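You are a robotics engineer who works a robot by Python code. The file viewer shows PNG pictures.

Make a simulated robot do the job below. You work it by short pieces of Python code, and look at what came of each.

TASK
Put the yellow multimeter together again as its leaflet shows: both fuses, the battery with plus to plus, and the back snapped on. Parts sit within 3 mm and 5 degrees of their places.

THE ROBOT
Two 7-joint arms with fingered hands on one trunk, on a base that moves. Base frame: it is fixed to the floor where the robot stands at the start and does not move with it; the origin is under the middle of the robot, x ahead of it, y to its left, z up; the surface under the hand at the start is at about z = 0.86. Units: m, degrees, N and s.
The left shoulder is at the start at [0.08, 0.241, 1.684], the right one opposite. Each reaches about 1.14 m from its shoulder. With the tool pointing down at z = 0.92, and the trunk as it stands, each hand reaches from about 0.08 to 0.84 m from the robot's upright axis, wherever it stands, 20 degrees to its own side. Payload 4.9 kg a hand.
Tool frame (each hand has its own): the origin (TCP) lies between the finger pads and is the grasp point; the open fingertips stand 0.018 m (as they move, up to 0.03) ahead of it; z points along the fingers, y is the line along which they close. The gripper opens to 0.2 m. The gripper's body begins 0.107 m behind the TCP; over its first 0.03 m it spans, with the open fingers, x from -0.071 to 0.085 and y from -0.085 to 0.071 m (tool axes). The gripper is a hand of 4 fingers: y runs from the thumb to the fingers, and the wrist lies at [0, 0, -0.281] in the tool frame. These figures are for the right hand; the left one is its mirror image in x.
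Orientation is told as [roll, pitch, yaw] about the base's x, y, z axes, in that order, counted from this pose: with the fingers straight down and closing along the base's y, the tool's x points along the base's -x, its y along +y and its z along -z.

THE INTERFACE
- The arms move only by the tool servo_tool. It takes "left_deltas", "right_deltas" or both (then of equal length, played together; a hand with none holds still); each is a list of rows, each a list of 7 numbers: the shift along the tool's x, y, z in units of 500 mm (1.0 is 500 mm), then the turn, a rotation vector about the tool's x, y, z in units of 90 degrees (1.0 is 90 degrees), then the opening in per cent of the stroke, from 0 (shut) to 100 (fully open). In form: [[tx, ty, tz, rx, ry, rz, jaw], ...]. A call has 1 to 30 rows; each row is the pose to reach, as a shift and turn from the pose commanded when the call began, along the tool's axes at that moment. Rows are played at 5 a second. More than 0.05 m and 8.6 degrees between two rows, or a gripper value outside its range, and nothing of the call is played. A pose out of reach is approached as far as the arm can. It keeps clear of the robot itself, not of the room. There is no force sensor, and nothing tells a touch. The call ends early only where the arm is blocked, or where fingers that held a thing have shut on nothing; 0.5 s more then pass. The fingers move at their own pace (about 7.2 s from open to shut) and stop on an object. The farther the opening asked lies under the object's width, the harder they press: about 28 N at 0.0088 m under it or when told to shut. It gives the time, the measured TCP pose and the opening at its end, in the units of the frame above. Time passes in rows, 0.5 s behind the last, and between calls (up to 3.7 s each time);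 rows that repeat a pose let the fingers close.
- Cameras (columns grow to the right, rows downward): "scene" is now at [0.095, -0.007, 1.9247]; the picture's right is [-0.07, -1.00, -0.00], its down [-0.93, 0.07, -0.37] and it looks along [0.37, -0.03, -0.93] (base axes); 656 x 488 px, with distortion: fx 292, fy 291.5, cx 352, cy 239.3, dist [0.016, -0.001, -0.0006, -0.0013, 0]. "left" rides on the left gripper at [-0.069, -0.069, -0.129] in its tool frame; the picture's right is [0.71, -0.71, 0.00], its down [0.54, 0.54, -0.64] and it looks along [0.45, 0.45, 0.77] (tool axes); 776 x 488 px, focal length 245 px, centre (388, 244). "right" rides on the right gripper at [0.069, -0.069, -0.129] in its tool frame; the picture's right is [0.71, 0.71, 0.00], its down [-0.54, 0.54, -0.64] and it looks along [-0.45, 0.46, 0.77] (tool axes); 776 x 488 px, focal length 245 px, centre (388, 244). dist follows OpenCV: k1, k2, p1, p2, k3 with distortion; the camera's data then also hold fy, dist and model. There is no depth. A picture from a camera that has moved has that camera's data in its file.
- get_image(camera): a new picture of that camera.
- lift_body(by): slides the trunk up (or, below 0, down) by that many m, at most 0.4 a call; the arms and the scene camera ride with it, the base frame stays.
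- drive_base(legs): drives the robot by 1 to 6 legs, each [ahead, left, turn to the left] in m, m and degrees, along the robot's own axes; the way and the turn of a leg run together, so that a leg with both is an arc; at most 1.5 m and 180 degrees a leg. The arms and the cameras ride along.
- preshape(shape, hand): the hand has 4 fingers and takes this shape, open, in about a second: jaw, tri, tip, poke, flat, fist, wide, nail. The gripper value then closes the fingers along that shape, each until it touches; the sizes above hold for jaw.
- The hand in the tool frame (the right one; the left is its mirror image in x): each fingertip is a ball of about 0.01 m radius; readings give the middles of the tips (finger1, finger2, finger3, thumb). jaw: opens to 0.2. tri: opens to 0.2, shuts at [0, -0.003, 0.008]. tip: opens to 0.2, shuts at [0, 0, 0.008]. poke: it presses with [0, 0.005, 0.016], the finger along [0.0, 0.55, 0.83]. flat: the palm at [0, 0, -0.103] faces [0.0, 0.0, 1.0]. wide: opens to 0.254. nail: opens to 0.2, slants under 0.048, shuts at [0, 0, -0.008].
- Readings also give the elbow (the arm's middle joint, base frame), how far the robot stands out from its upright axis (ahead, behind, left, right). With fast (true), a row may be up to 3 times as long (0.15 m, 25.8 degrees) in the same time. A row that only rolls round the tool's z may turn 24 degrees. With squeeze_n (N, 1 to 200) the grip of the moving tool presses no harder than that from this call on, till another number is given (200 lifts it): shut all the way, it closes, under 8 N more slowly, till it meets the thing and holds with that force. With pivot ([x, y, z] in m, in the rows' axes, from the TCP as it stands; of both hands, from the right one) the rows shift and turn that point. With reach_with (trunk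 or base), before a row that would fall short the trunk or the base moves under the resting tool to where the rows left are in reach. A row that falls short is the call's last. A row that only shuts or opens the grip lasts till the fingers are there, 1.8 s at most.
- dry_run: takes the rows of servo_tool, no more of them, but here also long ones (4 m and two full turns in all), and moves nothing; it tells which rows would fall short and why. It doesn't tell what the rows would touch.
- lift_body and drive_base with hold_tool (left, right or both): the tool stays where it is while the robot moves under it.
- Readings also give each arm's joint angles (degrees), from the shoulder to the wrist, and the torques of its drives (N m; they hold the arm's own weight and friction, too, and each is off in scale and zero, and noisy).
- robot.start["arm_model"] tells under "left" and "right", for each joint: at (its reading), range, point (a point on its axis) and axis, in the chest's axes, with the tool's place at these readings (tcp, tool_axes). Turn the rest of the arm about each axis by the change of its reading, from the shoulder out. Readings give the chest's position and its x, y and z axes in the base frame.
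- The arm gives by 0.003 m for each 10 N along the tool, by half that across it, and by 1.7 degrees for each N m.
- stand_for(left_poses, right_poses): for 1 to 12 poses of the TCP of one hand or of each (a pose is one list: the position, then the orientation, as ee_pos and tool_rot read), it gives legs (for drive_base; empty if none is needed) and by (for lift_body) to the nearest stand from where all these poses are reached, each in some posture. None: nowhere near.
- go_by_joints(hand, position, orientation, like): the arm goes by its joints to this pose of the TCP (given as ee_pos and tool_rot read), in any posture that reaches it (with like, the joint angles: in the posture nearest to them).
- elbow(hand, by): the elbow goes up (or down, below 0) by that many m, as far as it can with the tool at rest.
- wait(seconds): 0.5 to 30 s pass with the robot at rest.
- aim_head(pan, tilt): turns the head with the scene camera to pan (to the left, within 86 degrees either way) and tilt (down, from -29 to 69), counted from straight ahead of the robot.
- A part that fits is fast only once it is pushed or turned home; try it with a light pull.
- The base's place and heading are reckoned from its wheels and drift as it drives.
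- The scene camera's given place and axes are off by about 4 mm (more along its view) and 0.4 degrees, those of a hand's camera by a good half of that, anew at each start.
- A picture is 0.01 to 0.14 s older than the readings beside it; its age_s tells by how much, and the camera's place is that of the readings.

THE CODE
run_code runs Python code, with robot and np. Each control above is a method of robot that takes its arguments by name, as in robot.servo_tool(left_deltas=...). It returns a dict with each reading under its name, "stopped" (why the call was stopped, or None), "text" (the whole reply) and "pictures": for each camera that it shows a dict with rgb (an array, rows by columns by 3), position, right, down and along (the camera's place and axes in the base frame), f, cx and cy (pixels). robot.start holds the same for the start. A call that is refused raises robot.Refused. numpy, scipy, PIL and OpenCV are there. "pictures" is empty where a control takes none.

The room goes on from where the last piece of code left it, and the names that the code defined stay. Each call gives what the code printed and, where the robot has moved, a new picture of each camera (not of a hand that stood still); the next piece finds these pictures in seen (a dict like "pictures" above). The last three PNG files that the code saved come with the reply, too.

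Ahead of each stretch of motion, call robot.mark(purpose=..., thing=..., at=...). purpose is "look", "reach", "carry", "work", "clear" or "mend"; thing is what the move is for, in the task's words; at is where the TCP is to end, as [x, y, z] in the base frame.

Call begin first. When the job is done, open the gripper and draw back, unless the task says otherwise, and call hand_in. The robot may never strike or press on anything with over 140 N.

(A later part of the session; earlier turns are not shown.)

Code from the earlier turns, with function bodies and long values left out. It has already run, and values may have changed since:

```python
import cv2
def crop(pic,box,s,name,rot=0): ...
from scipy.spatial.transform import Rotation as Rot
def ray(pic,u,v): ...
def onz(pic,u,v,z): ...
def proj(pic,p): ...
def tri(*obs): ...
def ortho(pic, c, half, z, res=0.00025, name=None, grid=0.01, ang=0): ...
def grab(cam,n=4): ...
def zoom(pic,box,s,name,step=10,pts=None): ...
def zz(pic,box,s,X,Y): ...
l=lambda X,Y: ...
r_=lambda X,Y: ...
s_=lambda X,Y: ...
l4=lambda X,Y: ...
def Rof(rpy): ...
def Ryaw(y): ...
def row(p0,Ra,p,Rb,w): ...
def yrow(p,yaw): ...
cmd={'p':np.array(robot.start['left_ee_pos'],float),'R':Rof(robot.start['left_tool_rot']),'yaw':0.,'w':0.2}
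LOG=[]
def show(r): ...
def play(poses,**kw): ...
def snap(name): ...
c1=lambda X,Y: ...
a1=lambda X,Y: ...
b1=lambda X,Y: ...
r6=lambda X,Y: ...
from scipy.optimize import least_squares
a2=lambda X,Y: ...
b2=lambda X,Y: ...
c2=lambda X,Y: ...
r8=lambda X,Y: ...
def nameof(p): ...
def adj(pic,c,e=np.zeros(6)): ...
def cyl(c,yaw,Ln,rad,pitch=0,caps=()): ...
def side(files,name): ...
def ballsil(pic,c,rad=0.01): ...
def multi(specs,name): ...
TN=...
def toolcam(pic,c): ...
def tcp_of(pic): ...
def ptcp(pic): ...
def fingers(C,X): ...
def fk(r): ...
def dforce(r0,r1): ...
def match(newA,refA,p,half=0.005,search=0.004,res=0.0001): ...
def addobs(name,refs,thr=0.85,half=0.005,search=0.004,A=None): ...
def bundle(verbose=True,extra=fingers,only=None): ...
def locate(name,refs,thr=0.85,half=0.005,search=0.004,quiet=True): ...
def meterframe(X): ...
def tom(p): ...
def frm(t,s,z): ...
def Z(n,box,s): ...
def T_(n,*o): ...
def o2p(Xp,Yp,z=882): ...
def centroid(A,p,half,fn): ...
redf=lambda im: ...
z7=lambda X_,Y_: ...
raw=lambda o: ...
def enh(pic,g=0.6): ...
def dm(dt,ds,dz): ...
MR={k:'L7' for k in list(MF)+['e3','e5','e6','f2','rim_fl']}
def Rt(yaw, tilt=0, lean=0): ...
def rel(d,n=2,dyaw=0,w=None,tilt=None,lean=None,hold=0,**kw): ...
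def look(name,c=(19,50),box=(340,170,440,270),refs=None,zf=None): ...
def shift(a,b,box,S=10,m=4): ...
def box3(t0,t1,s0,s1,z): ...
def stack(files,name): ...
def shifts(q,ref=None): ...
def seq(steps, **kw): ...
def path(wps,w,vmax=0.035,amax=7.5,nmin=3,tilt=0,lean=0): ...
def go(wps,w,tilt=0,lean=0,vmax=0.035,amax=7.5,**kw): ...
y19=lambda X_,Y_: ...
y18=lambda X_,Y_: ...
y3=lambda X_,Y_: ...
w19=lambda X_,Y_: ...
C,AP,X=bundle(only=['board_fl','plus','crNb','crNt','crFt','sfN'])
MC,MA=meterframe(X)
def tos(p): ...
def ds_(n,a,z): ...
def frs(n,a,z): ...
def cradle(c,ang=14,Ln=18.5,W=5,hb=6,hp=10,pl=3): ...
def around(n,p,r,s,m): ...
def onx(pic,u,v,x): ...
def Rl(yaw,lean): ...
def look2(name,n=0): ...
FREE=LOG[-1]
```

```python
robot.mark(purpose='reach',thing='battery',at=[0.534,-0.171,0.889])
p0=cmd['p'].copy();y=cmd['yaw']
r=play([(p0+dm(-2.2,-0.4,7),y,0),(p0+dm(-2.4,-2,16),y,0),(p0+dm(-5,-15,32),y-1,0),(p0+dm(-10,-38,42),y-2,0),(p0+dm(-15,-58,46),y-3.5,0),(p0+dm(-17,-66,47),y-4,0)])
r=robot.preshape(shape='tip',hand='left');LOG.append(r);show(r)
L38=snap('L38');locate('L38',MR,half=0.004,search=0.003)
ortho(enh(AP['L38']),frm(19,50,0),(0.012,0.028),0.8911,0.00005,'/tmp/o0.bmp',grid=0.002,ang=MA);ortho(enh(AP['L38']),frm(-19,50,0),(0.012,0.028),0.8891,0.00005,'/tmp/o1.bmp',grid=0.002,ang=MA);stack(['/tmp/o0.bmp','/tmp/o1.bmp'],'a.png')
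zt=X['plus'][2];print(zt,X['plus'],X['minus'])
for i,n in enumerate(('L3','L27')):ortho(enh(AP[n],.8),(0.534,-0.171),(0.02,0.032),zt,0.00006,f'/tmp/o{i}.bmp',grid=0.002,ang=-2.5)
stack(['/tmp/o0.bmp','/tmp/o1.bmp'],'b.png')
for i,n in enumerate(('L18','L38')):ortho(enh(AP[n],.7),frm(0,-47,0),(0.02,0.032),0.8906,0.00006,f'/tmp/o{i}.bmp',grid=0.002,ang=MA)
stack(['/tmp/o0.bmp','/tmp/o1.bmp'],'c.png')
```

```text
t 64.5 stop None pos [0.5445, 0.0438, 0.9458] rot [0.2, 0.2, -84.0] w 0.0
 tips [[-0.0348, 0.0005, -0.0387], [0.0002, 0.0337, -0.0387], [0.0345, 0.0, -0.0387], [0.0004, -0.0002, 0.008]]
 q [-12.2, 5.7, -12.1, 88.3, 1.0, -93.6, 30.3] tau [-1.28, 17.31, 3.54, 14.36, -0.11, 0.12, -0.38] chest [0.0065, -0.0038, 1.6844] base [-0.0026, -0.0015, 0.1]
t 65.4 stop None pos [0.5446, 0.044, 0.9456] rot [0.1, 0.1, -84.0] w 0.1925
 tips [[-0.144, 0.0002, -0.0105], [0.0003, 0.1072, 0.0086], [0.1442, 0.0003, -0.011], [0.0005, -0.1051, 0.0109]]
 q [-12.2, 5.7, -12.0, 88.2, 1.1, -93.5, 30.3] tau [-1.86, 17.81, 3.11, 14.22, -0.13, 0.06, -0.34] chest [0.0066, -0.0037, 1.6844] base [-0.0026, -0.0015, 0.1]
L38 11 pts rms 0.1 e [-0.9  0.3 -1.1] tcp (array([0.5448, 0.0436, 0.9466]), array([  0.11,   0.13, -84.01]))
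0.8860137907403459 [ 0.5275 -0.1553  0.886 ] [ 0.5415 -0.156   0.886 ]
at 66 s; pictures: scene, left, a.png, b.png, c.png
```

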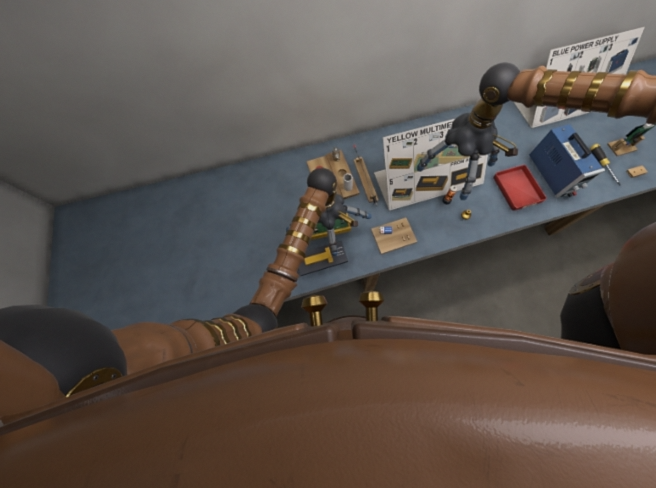

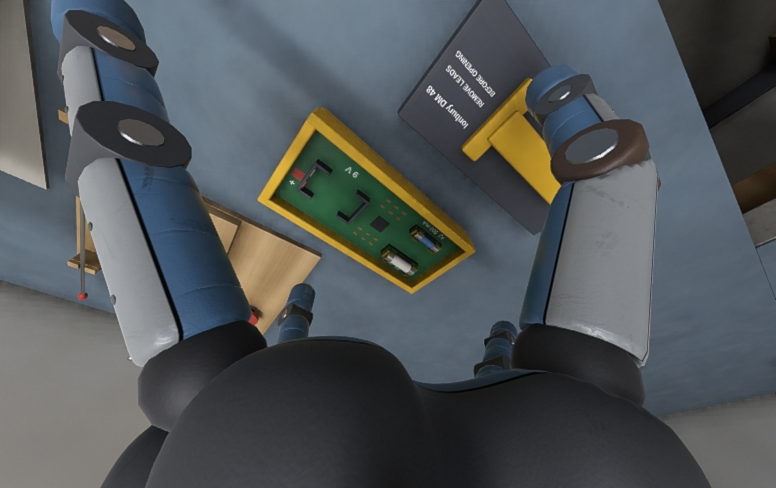

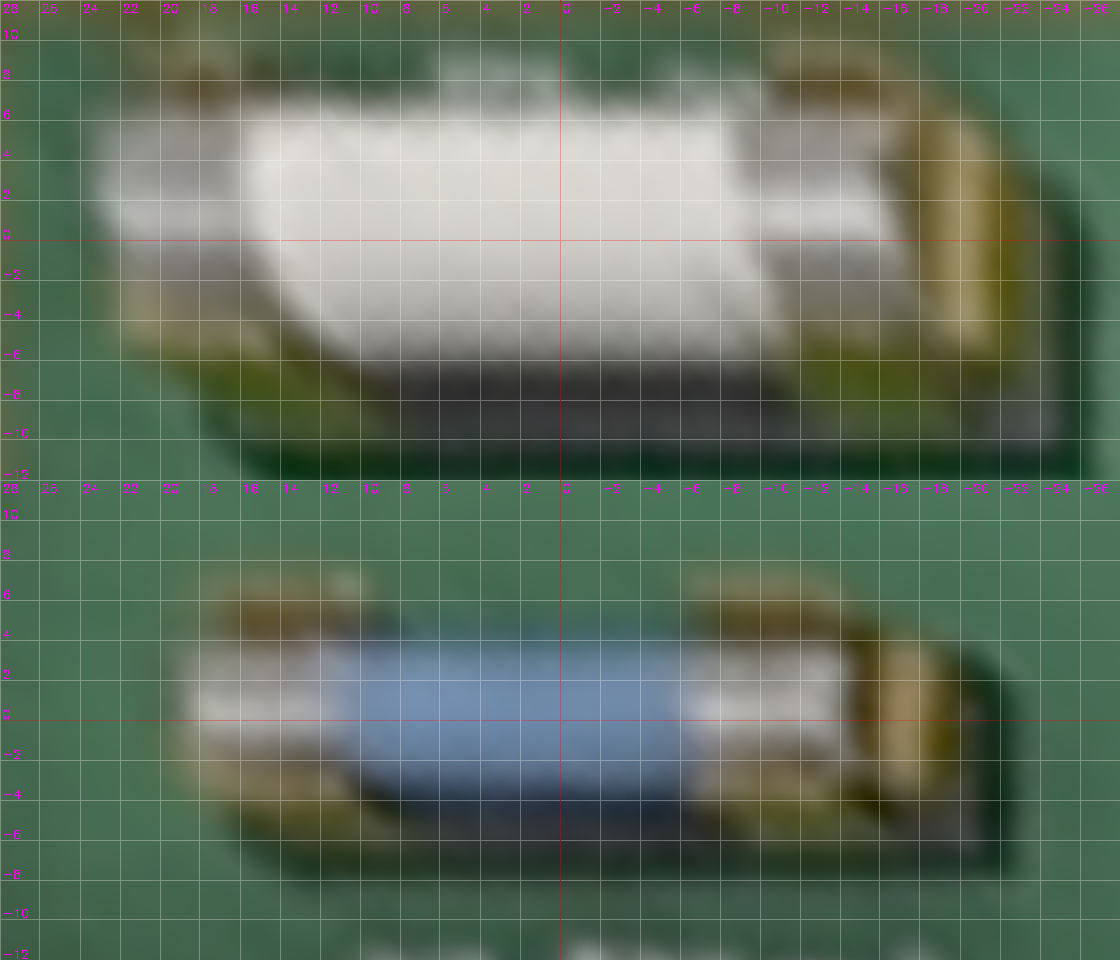

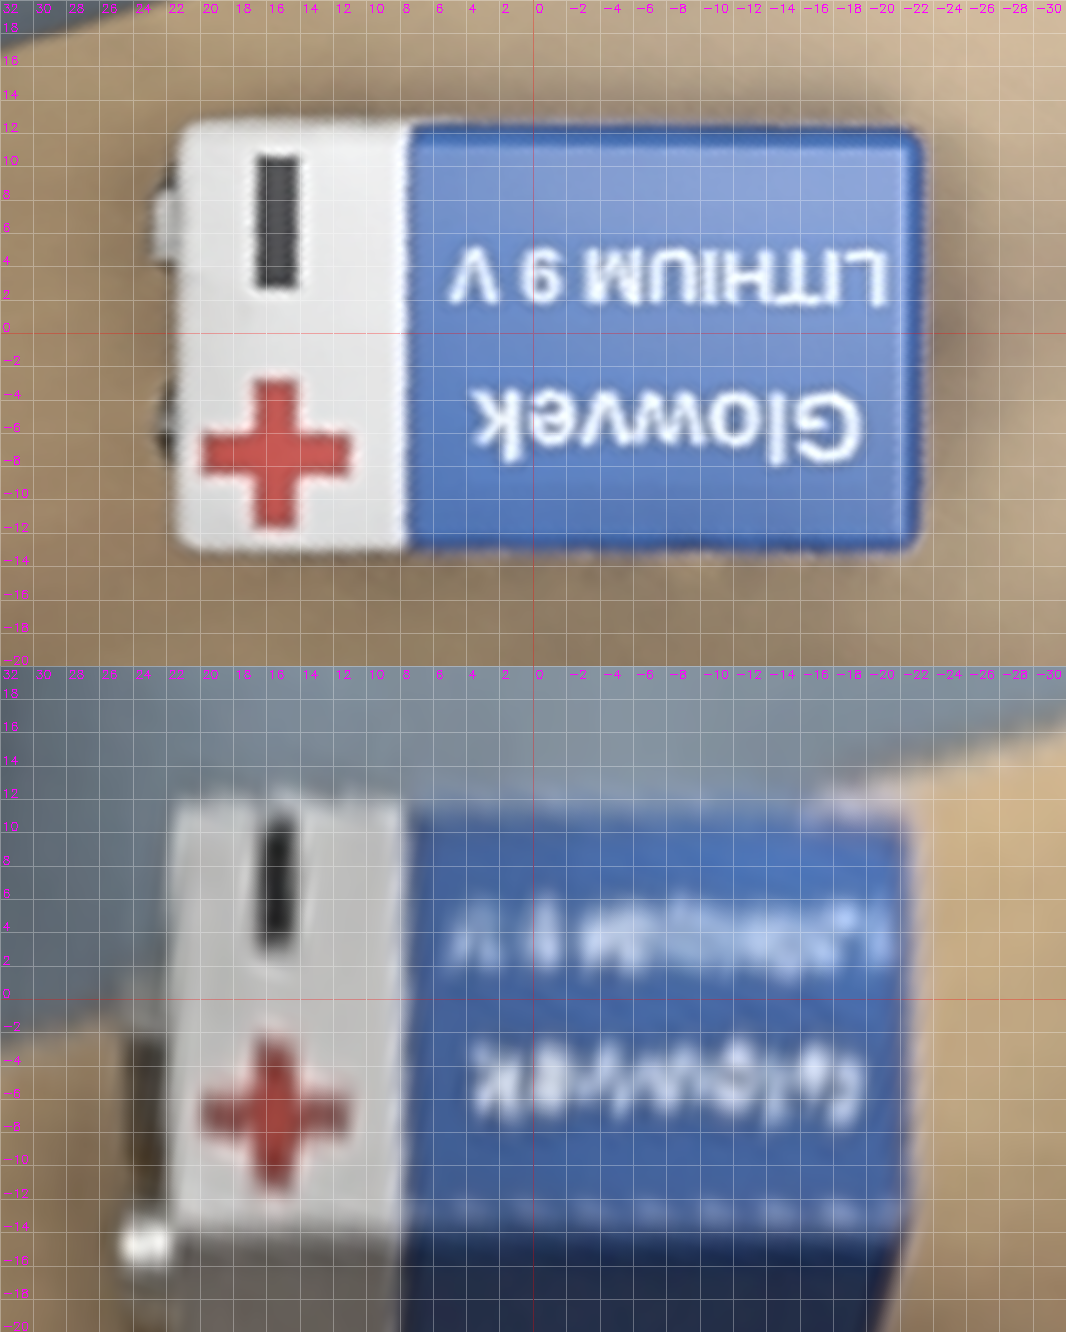

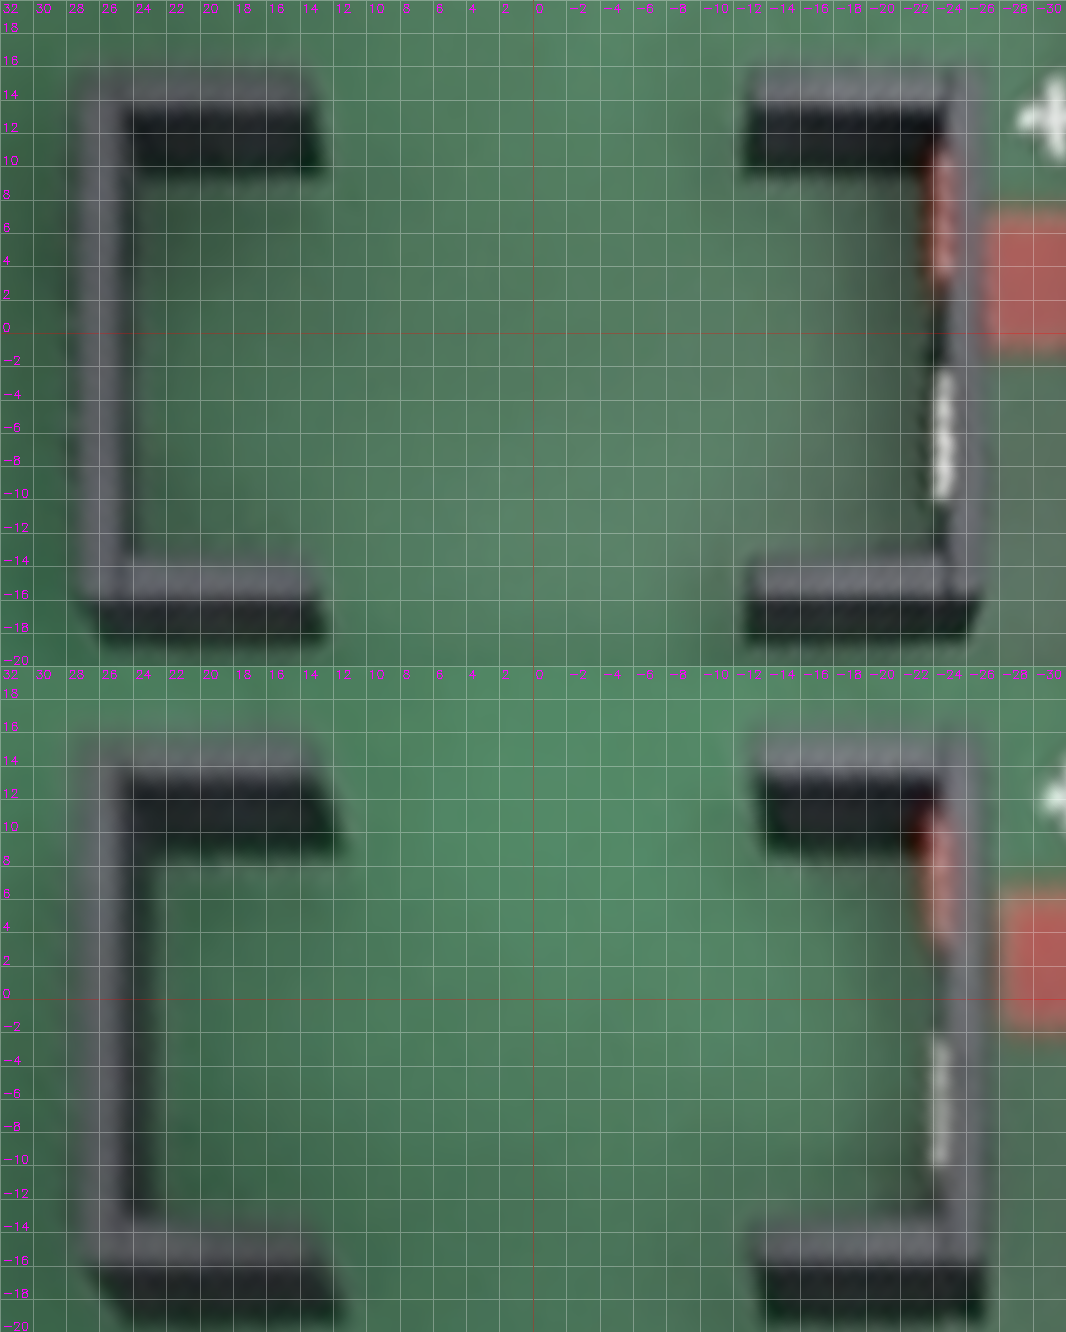

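```python
BC=np.array([0.5337,-0.1703,zt])
r=go([((0.535,-0.13,0.94),-91),((0.5342,-0.1703,0.916),-92.8)],0.042,vmax=0.016)
L39=snap('L39');t=locate('L39',dict(plus='L2',minus='L2',board_nr='L2',board_fl='L2',board_nl='L19',board_fr='L19',rim_fr='L18',rin_nr='L18'),quiet=False)
zoom(enh(L39,.8),(300,140,480,300),6,'a.png')
```

```text
t 69.2 stop None pos [0.5345, -0.1706, 0.9169] rot [-0.1, 0.1, -92.5] w 0.0422
 tips [[-0.1462, 0.0001, -0.0125], [-0.0002, 0.0312, 0.008], [0.1427, -0.0004, -0.0104], [-0.0001, -0.0312, 0.0077]]
 q [-28.1, 22.4, -22.5, 63.0, 8.3, -83.7, 45.7] tau [-1.43, 25.37, 4.79, 14.4, -0.16, 0.03, -0.36] chest [0.0055, -0.0039, 1.6844] base [-0.0026, -0.0015, 0.1]
plus 0.96 [0.1 0.5]
minus 0.98 [0.1 0.5]
board_nr 0.66 [2.6 1.3]
board_fl 0.81 [0.4 0.4]
board_nl 0.96 [0.5 0.4]
board_fr 0.98 [0.5 0.8]
rim_fr 0.87 [-0.2 -0.6]
rin_nr 0.94 [-0.5  0.8]
L39 6 pts rms 0.29 e [-0.2 -0.7  0.3] tcp (array([ 0.5322, -0.1713,  0.9171]), array([ -0.1 ,   0.19, -92.59]))
at 69 s; pictures: scene, left, a.png
```

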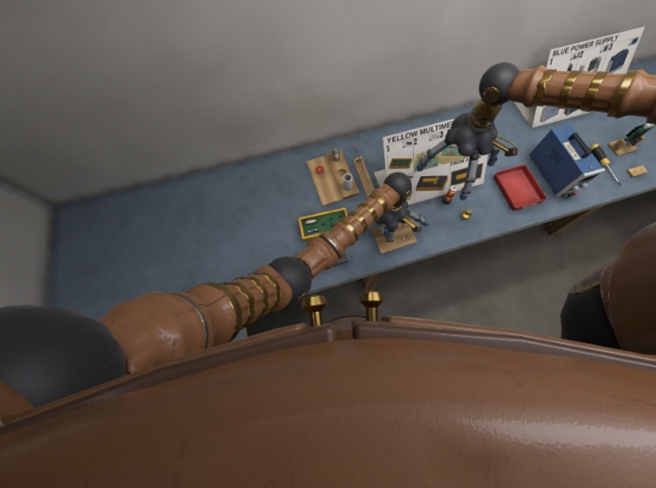

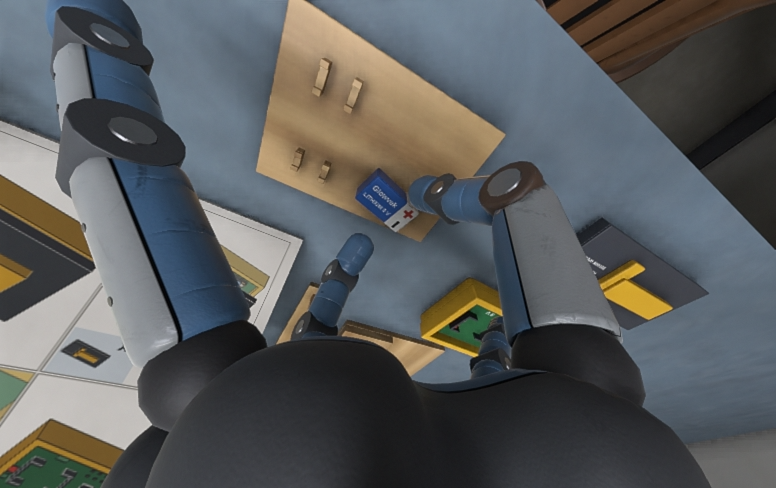

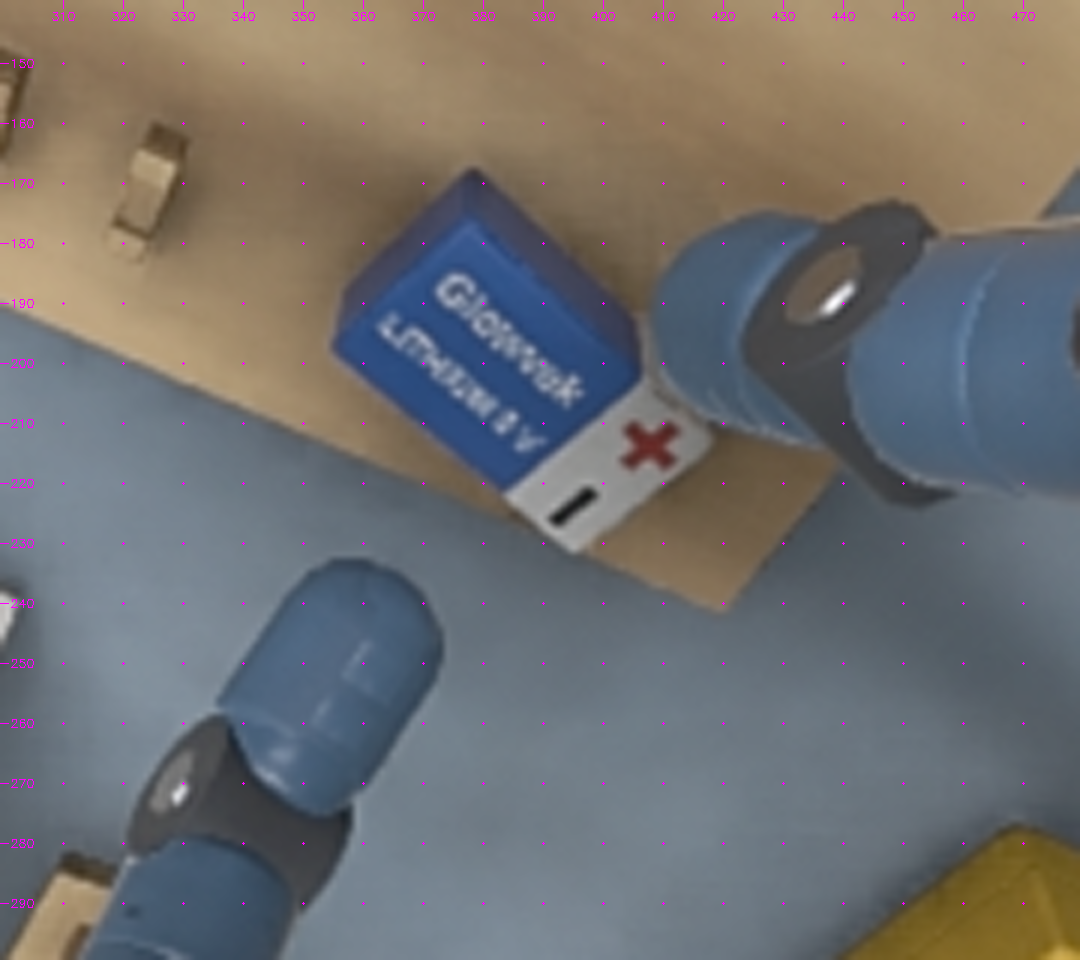

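```python
FREE=LOG[-1];p0=cmd['p'].copy();d=np.array([0.0010,0.0005,-0.0283])
r=play([(p0+d*[f,f,g],-92.8+3.8*f,w) for f,g,w in((.4,.12,.042),(.8,.35,.042),(1,.6,.042),(1,.8,.042),(1,.93,.042),(1,1,.042),(1,1,.016),(1,1,.016))])
print(dforce(FREE,LOG[-1]))
L40=snap('L40');B3=dict(board_nl='L39',board_fr='L39',rim_fr='L39',rin_nr='L39',crNt='L39',rim_nr='L39');t=locate('L40',B3,quiet=False)
for k in('plus','minus'):print(match(AP['L40'],AP['L39'],X[k],0.005,0.004))
zoom(enh(L40,.8),(300,140,480,300),6,'a.png')
```

```text
t 71.8 stop None pos [0.5347, -0.1694, 0.8878] rot [0.0, 0.0, -88.8] w 0.0251
 tips [[-0.1306, 0.0006, -0.0009], [-0.0006, 0.0191, 0.0069], [0.129, 0.0008, -0.0007], [0.0, -0.0203, 0.007]]
 q [-29.3, 23.4, -21.8, 57.2, 8.5, -78.9, 49.0] tau [-1.76, 26.57, 4.7, 14.04, -0.1, 0.04, -0.33] chest [0.0056, -0.0041, 1.6844] base [-0.0026, -0.0015, 0.1]
[ 0.   0.2 -0.4]
board_nl 0.98 [ 0.3 -0.5]
board_fr 0.99 [-0.6  0.5]
rim_fr 0.91 [-1.5 -1.9]
rin_nr 0.6 [ 4.  -0.3]
crNt 0.96 [0.1 0. ]
rim_nr 0.83 [ 0.4 -1.7]
L40 4 pts rms 0.16 e [-0.3 -0.1  1. ] tcp (array([ 0.5336, -0.1704,  0.8882]), array([  0.03,   0.13, -88.9 ]))
(array([411.6566, 236.3066]), 0.9799455404281616, array([-0.6,  1. ]))
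(array([396.4228, 247.0106]), 0.9847361445426941, array([-0.3,  1.6]))
at 72 s; pictures: scene, left, a.png
```

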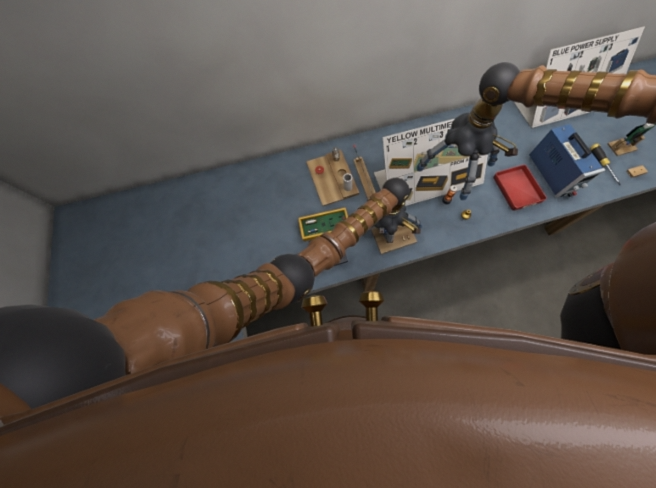

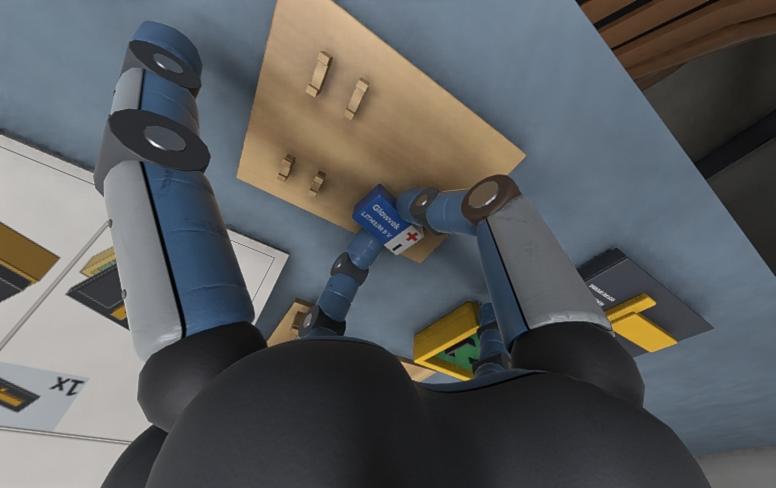

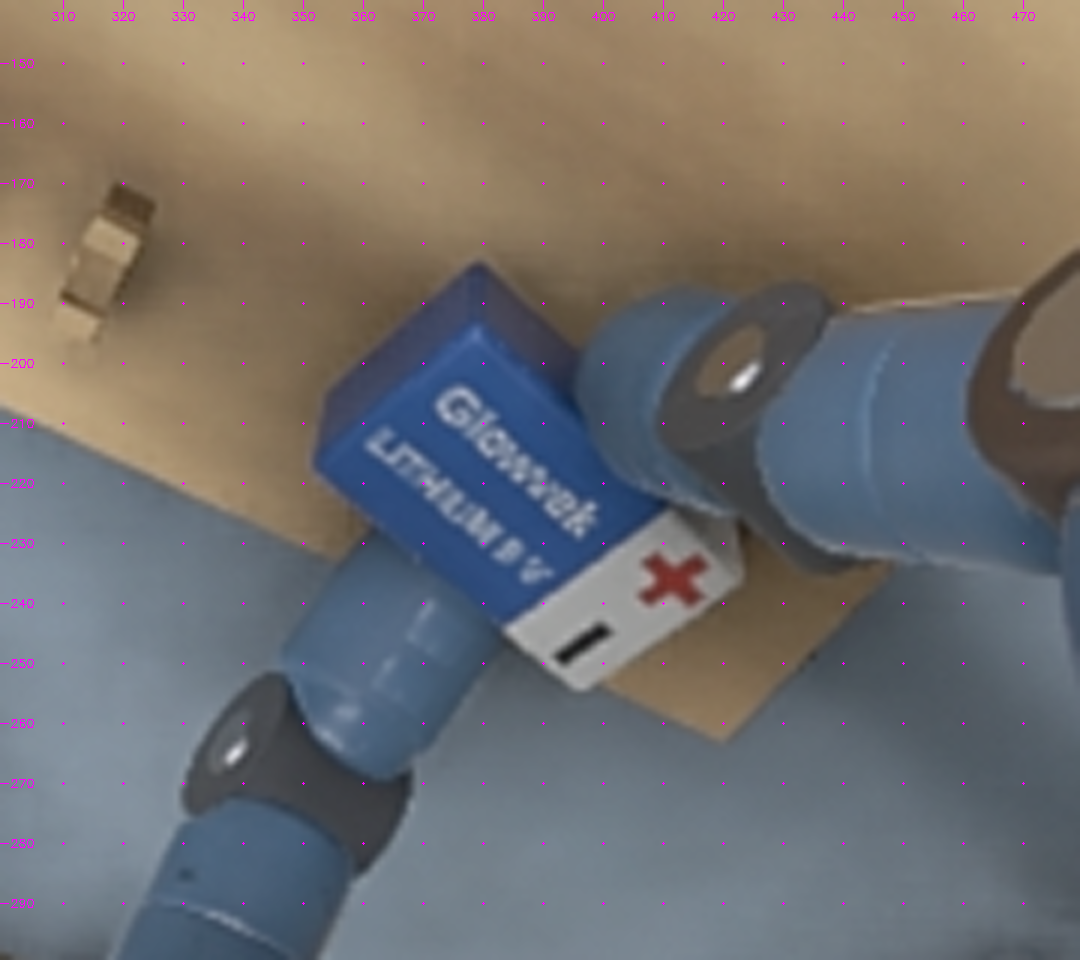

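```python
tube,e=tri((AP['S0'],347.6,177.2),(AP['R0'],451.3,286.5));print('tube top',tube,e)
def clear(ps):
    m=[]
    a=np.array([0.626,-0.198,0.865]);b=np.array([0.774,-0.164,1.1265])
    for p,Rm,w in ps:
        Rm=Ryaw(Rm) if np.isscalar(Rm) else Rm
        pts=[p+Rm@np.array(q) for q in([.147,0,-.012],[-.147,0,-.012],[.12,0,.004],[-.12,0,.004],[-.085,-.085,-.129])]
        dt=min(np.hypot(np.linalg.norm((q-tube)[:2])-.018,max(0,q[2]-tube[2])) for q in pts)-.011
        dl=min(np.linalg.norm(np.cross(q-a,b-a))/np.linalg.norm(b-a) for q in pts)-.011
        m.append((dt,dl))
    return np.min(m,0)
Hb=frm(0.5,-47,922)
wp=[(cmd['p']+[0,0,0.028],-90),((0.533,-0.15,0.938),-115),((0.54,-0.07,0.94),-205),(Hb+[-0.004,-0.008,0.012],-255),(Hb,MA-270+1.3)]
cmd.update(tilt=0,lean=0)
ps=path(wp,0.016,amax=8);print(len(ps),clear(ps));print([ (p.round(3).tolist()) for p,_,_ in ps[:6]])
print(robot.dry_run(left_deltas=[row(cmd['p'],cmd['R'],*q) for q in ps])['text'])
```

```text
tube top [ 0.7408 -0.0384  0.9459] [0.3, 0.3]
25 [0.0435 0.0342]
[[0.535, -0.17, 0.898], [0.535, -0.169, 0.921], [0.534, -0.163, 0.931], [0.533, -0.157, 0.936], [0.533, -0.15, 0.938], [0.533, -0.144, 0.938]]
every row is in reach
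left fingertips at the last pose, as now bent (base frame): [[0.562, 0.145, 0.924], [0.566, 0.015, 0.916], [0.608, -0.108, 0.924], [0.605, 0.022, 0.916]]
at 72 s; pictures: scene
```

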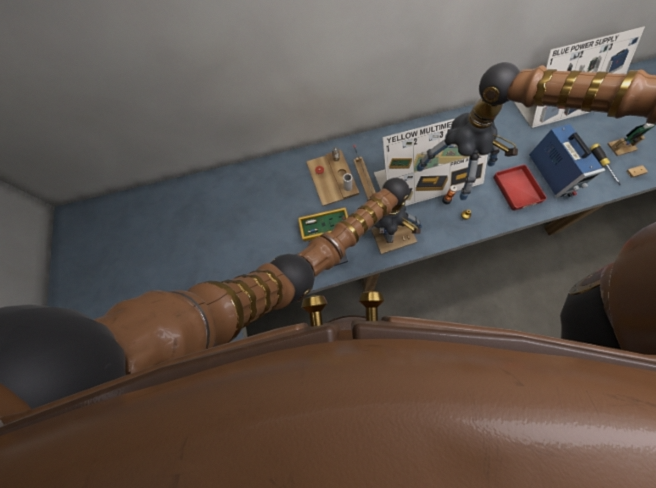

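```python
robot.mark(purpose='carry',thing='battery',at=[float(a) for a in frm(0,-47,902)])
r=play([(cmd['p']+[0,0,0.003],cmd['yaw'],0.016)]+ps);cmd['yaw']=wp[-1][1]
L41=snap('L41');FREE=LOG[-1]
X['pluspcb']=onz(AP['L18'],278.3,151.6,X['9v'][2])
M2={k:'L7' for k in('d1','d2','d3','d4','d5','d6','e1','e2','e3','e4','e5','e6','f2','9v')};M2.update(rim_fr='L1',rim_nr='L1',rim_fl='L1',rim_nl='L0',pluspcb='L18')
t=locate('L41',M2,half=0.004,search=0.004,quiet=False);print(tom(t[0]))
zoom(enh(L41,.8),(300,120,480,300),6,'a.png')
```

```text
t 77.5 stop None pos [0.5848, 0.0192, 0.9228] rot [0.1, 0.1, 100.7] w 0.0252
 tips [[-0.1159, 0.0, 0.0059], [-0.0006, 0.0191, 0.0069], [0.1161, -0.0003, 0.0065], [-0.0003, -0.0185, 0.006]]
 q [8.7, 15.3, -42.5, 76.6, 10.3, -87.8, -136.8] tau [-1.9, 19.95, 5.16, 14.25, -0.24, 0.06, -0.35] chest [0.0068, -0.0023, 1.6846] base [-0.0026, -0.0015, 0.1]
d1 0.6 [ 0.5 -0.5]
d2 0.68 [ 0.6 -0.6]
d3 0.71 [ 0.6 -0.5]
d4 0.86 [ 0.6 -0.6]
d5 0.73 [ 0.5 -0.4]
d6 0.78 [ 0.8 -0.5]
e1 0.88 [ 0.6 -0.9]
e2 0.89 [ 0.7 -0.8]
e3 0.88 [ 0.6 -0.8]
e4 0.9 [ 0.7 -0.7]
e5 0.77 [ 0.8 -0.7]
e6 0.48 [ 0.8 -0.6]
f2 0.75 [ 0.7 -0.8]
9v 0.43 [1.1 0.2]
rim_fr 0.25 [2.9 4. ]
rim_nr 0.98 [ 0.9 -0.6]
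rim_fl 0.0 [4. 4.]
rim_nl 0.26 [-2.3  3.5]
pluspcb 0.28 [-4.  4.]
L41 6 pts rms 0.12 e [-0.5  0.8  0.3] tcp (array([0.5847, 0.0184, 0.9222]), array([  0.12,   0.06, 100.69]))
[ -0.7938 -46.3764 922.2183]
at 78 s; pictures: scene, left, a.png
```

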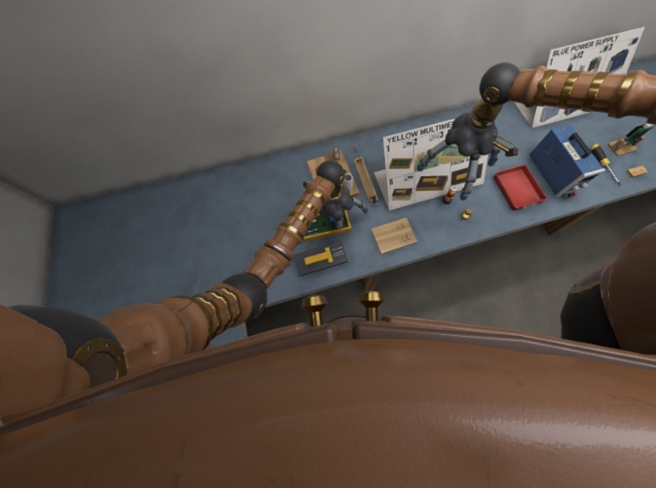

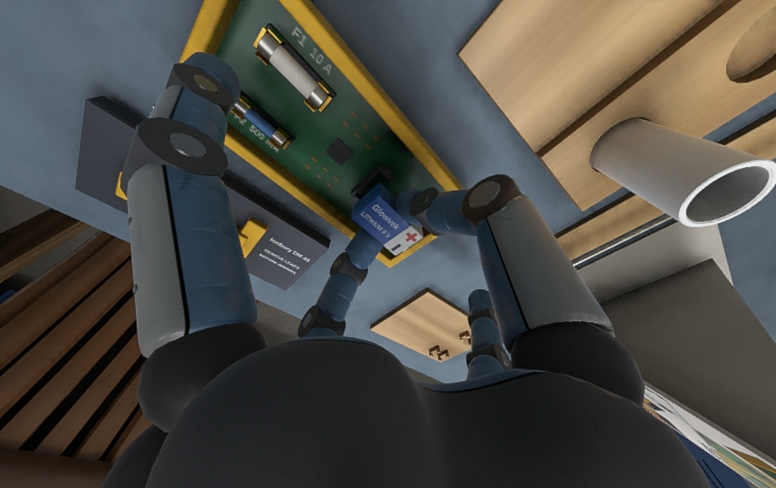

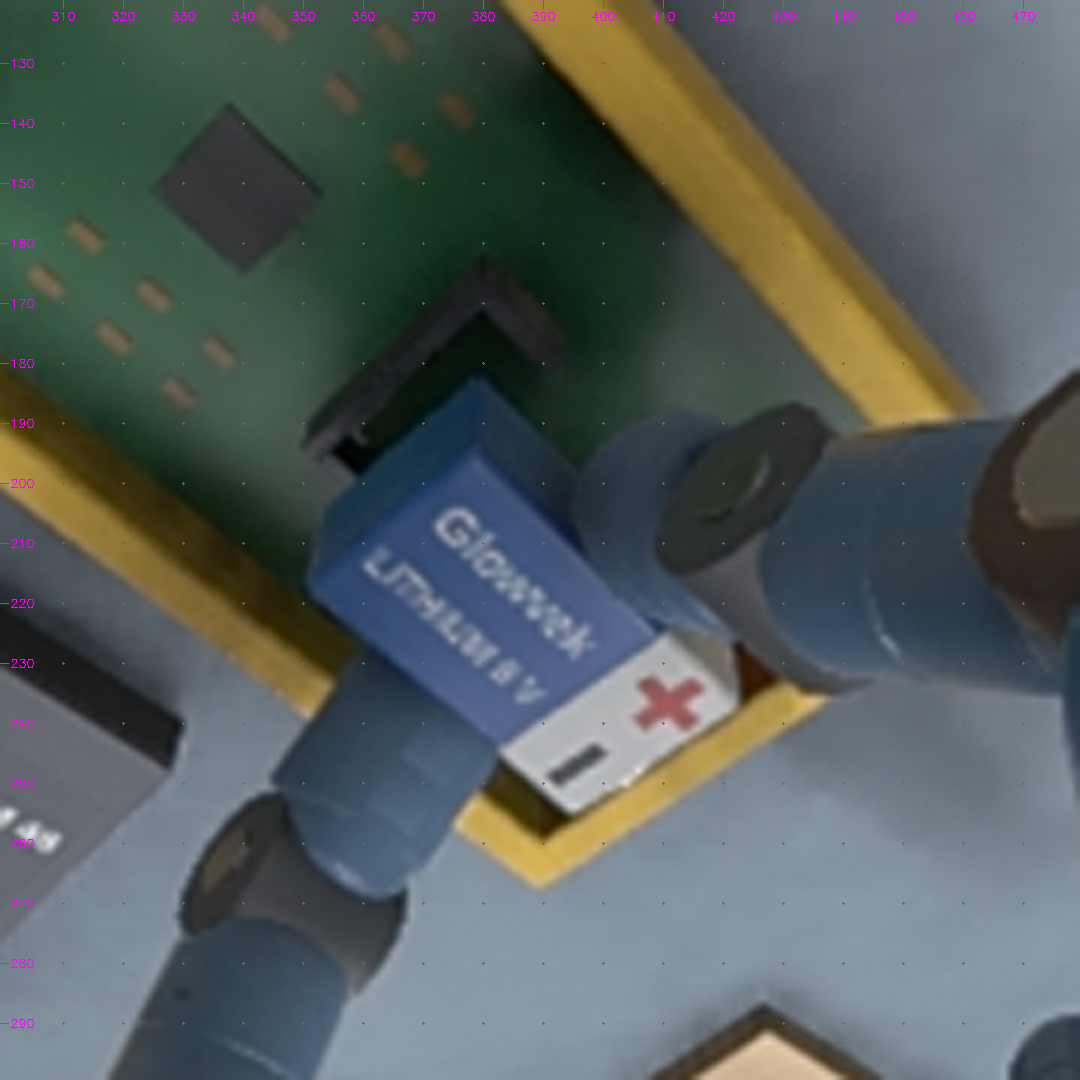

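```python
ab=np.radians(-2.8);EX=np.array([-np.sin(ab),np.cos(ab),0]);EY=np.array([np.cos(ab),np.sin(ab),0])
BC=np.array([0.534,-0.171,zt])+0.0007*EX-0.0003*EY
RB=np.stack([EX,EY,[0,0,-1]],1)
def inframe(pic,o,Rm):
    q=dict(pic);q['position']=Rm.T@(pic['position']-o)
    for k in('right','down','along'):q[k]=Rm.T@pic[k]
    return q
REFB=inframe(AP['L3'],BC,RB);REFB['rgb']=cv2.GaussianBlur(REFB['rgb'],(0,0),0.5)
BP=np.array([[14.75,-7,0],[14.75,7,0],[-15,-5,0],[-8,-5,0],[-1,-5,0],[-16,3.7,0],[-8,3.7,0],[0,3.7,0],[9,0,0]])/1000
def gmatch(a,b,p,half,search):
    g=lambda q:dict(q,rgb=cv2.cvtColor(q['rgb'],cv2.COLOR_RGB2GRAY))
    return match(g(a),g(b),p,half,search,0.00005)
def fitbat(pic,x0=np.array([0.001,0,0.001,0,0,0]),zsd=0.001,z0=0.001):
    T=toolcam(pic,C[0]);x=x0.copy()
    for it in range(3):
        Q=inframe(T,x[:3],Rot.from_rotvec(x[3:]).as_matrix())
        ms=[gmatch(Q,REFB,p,0.004,0.003) for p in BP];ok=[m[1]>0.7 for m in ms];U=np.array([m[0] for m in ms])[ok]
        f=lambda x:np.r_[(proj(T,x[:3]+Rot.from_rotvec(x[3:]).apply(BP[ok]))-U).ravel()/0.15,x[3:5]/0.02,(x[2]-z0)/zsd,x[1]/0.0007]
        s=least_squares(f,x,x_scale=1e-3,loss='soft_l1');x=s.x
    sd=np.sqrt(np.diag(np.linalg.inv(s.jac.T@s.jac)))
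    print(sum(ok),'pts rms',(0.15*np.sqrt((s.fun[:-4]**2).mean())).round(2),'bat in tool',(x[:3]*1000).round(2),np.degrees(x[3:]).round(2),'sd',(sd[:3]*1000).round(2),np.degrees(sd[3:]).round(2));return x
def bbox(x,Tp=np.zeros(3),TR=np.eye(3)):
    Rb=Rot.from_rotvec(x[3:]).as_matrix();P_=lambda a,b,c:Tp+TR@(x[:3]+Rb@np.array([a,b,c])/1000)
    return [[P_(a,b,c) for a,b in((-24.1,-13),(20.9,-13),(20.9,13),(-24.1,13),(-24.1,-13))] for c in(0,17.2)]
xb0=fitbat(L40);xb=fitbat(L41)
def truetcp(n):
    A=AP[n];T=adj(TN,C[0]);M=np.stack([A['right'],A['down'],A['along']],1);N=np.stack([T['right'],T['down'],T['along']],1)
    Rm=M@N.T;return A['position']-Rm@T['position'],Rm
def batworld(n,x):
    p,Rm=truetcp(n);Rw=Rm@Rot.from_rotvec(x[3:]).as_matrix();o=p+Rm@x[:3]
    print('bat top',tom(o).round(1),'bottom',tom(o+Rw@[0,0,.0172]).round(1),'yaw err',round(np.degrees(np.arctan2(Rw[1,0],Rw[0,0]))-(MA-90),2),'terminal end up',np.degrees(Rw[2,0]).round(2),'near side up',np.degrees(Rw[2,1]).round(2))
batworld('L41',xb)
zoom(enh(toolcam(L41,C[0]),.6),(340,165,440,265),10,'a.png',pts=bbox(xb))
ortho(enh(AP['L41']),frm(19,50,0),(0.012,0.028),0.8911,0.00005,'/tmp/o0.bmp',grid=0.002,ang=MA);ortho(enh(AP['L41']),frm(-19,50,0),(0.012,0.028),0.8891,0.00005,'/tmp/o1.bmp',grid=0.002,ang=MA);stack(['/tmp/o0.bmp','/tmp/o1.bmp'],'b.png')
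ortho(enh(AP['L41'],.5),frm(0,-20,0),(0.024,0.032),0.8906,0.00006,'c.png',grid=0.002,ang=MA)
```

```text
9 pts rms 0.12 bat in tool [ 0.57 -0.34  1.08] [-0.62 -0.1   2.17] sd [0.29 0.29 0.56] [0.68 0.5  0.27]
9 pts rms 0.22 bat in tool [0.36 0.01 0.97] [-0.03 -0.27  3.  ] sd [0.28 0.28 0.54] [0.63 0.49 0.25]
bat top [ -0.8 -46.7 921.2] bottom [ -0.8 -46.7 904. ] yaw err -1.36 terminal end up -0.2 near side up 0.16
at 78 s; pictures: a.png, b.png, c.png
```

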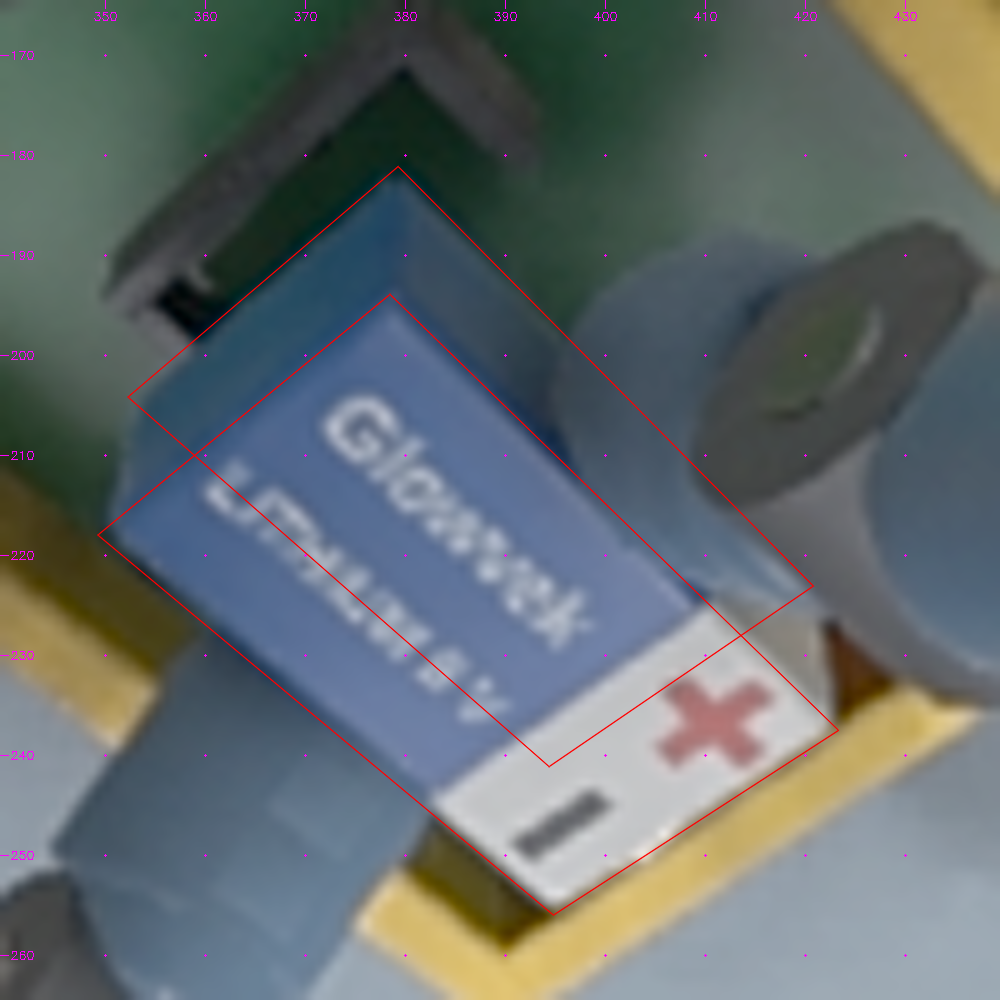

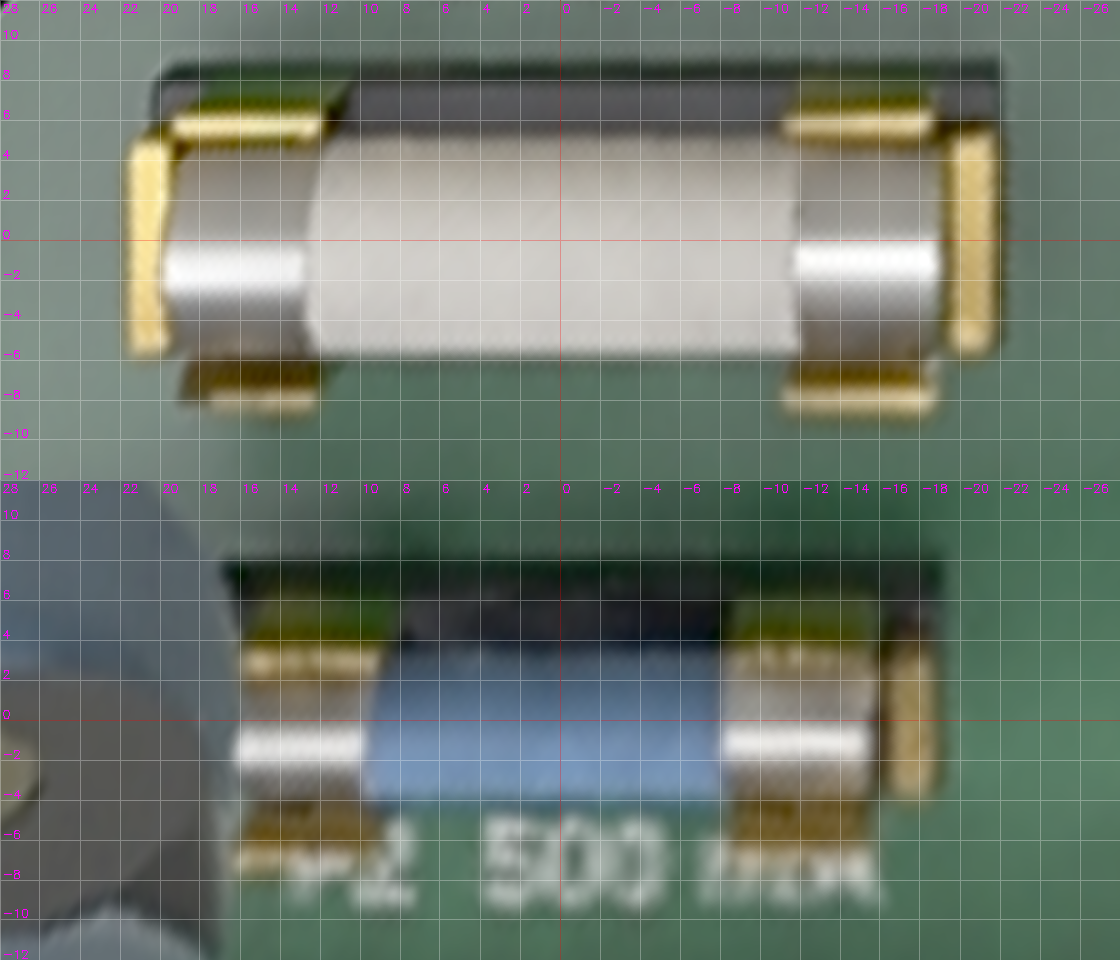

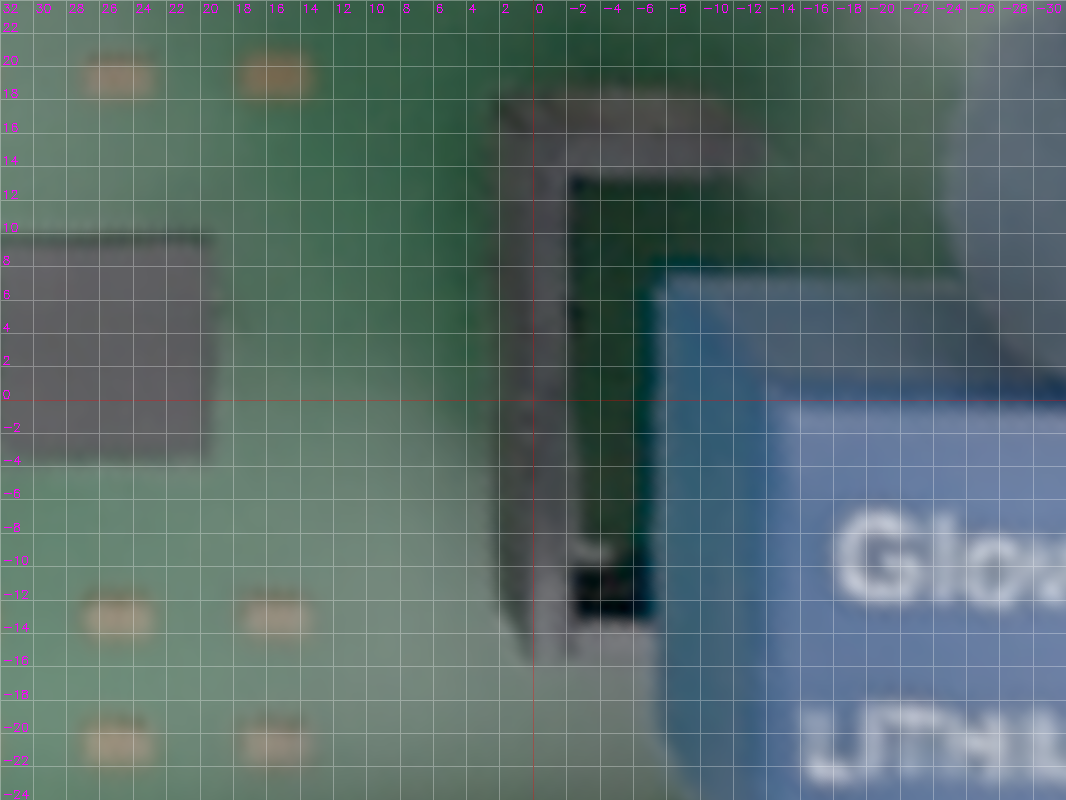

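```python
for k,(t_,s_2,z_) in dict(f1a=(32,44,882.7),f1b=(32,58,882.7),chipc=(6.5,10.5,883.7),bclipL=(25,65,893.5),bclipR=(25,35,893.5)).items():X[k]=frm(t_,s_2,z_)
M3={k:'L41' for k in('d1','d2','d3','d4','d5','e1','e2','e3','e4','e5','f2','rim_nr','f1a','f1b','bstopL','bstopR','sstopR','chipc')}
def look3(name):
    global xb
    p=snap(name);t=locate(name,M3,half=0.004,search=0.003);print('tcp in meter',tom(t[0]).round(1),'cmd',tom(cmd['p']).round(1))
    xb=fitbat(p,xb);batworld(name,xb)
    zoom(enh(p,.55),(330,155,440,275),8,'/tmp/o0.bmp')
    ortho(enh(AP[name],.5),frm(0,-26,0),(0.024,0.014),0.8906,0.00005,'/tmp/o1.bmp',grid=0.002,ang=MA);side(['/tmp/o0.bmp','/tmp/o1.bmp'],'a.png')
p0=cmd['p'].copy();y=cmd['yaw']
r=play([(p0+dm(0.5*f,-0.3*f,-11.3*g),y+1.36*f,0.016) for f,g in((.5,.2),(1,.55),(1,.85),(1,1))])
print(dforce(FREE,LOG[-1]));look3('L42')
```

```text
t 78.7 stop None pos [0.5852, 0.0188, 0.9108] rot [0.2, 0.0, 101.7] w 0.0252
 tips [[-0.1159, 0.0, 0.0059], [-0.0006, 0.0191, 0.0069], [0.1161, -0.0003, 0.0065], [-0.0003, -0.0185, 0.006]]
 q [8.0, 15.8, -42.4, 74.3, 10.6, -86.2, -135.6] tau [-1.22, 19.63, 5.27, 14.6, -0.3, 0.1, -0.38] chest [0.0069, -0.0022, 1.6846] base [-0.0026, -0.0015, 0.1]
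[-0.2 -0.1 -0.2]
L42 18 pts rms 0.11 e [ 0.5  0.8 -0. ] tcp (array([0.5857, 0.0183, 0.9108]), array([  0.16,  -0.03, 101.66]))
tcp in meter [  0.2 -46.6 910.8] cmd [  1.  -47.3 910.7]
9 pts rms 0.15 bat in tool [0.38 0.03 1.02] [-0.2  -0.3   3.01] sd [0.28 0.28 0.53] [0.64 0.49 0.26]
bat top [  0.2 -47.  909.8] bottom [  0.1 -46.9 892.6] yaw err -0.41 terminal end up -0.31 near side up 0.37
at 79 s; pictures: scene, left, a.png
```

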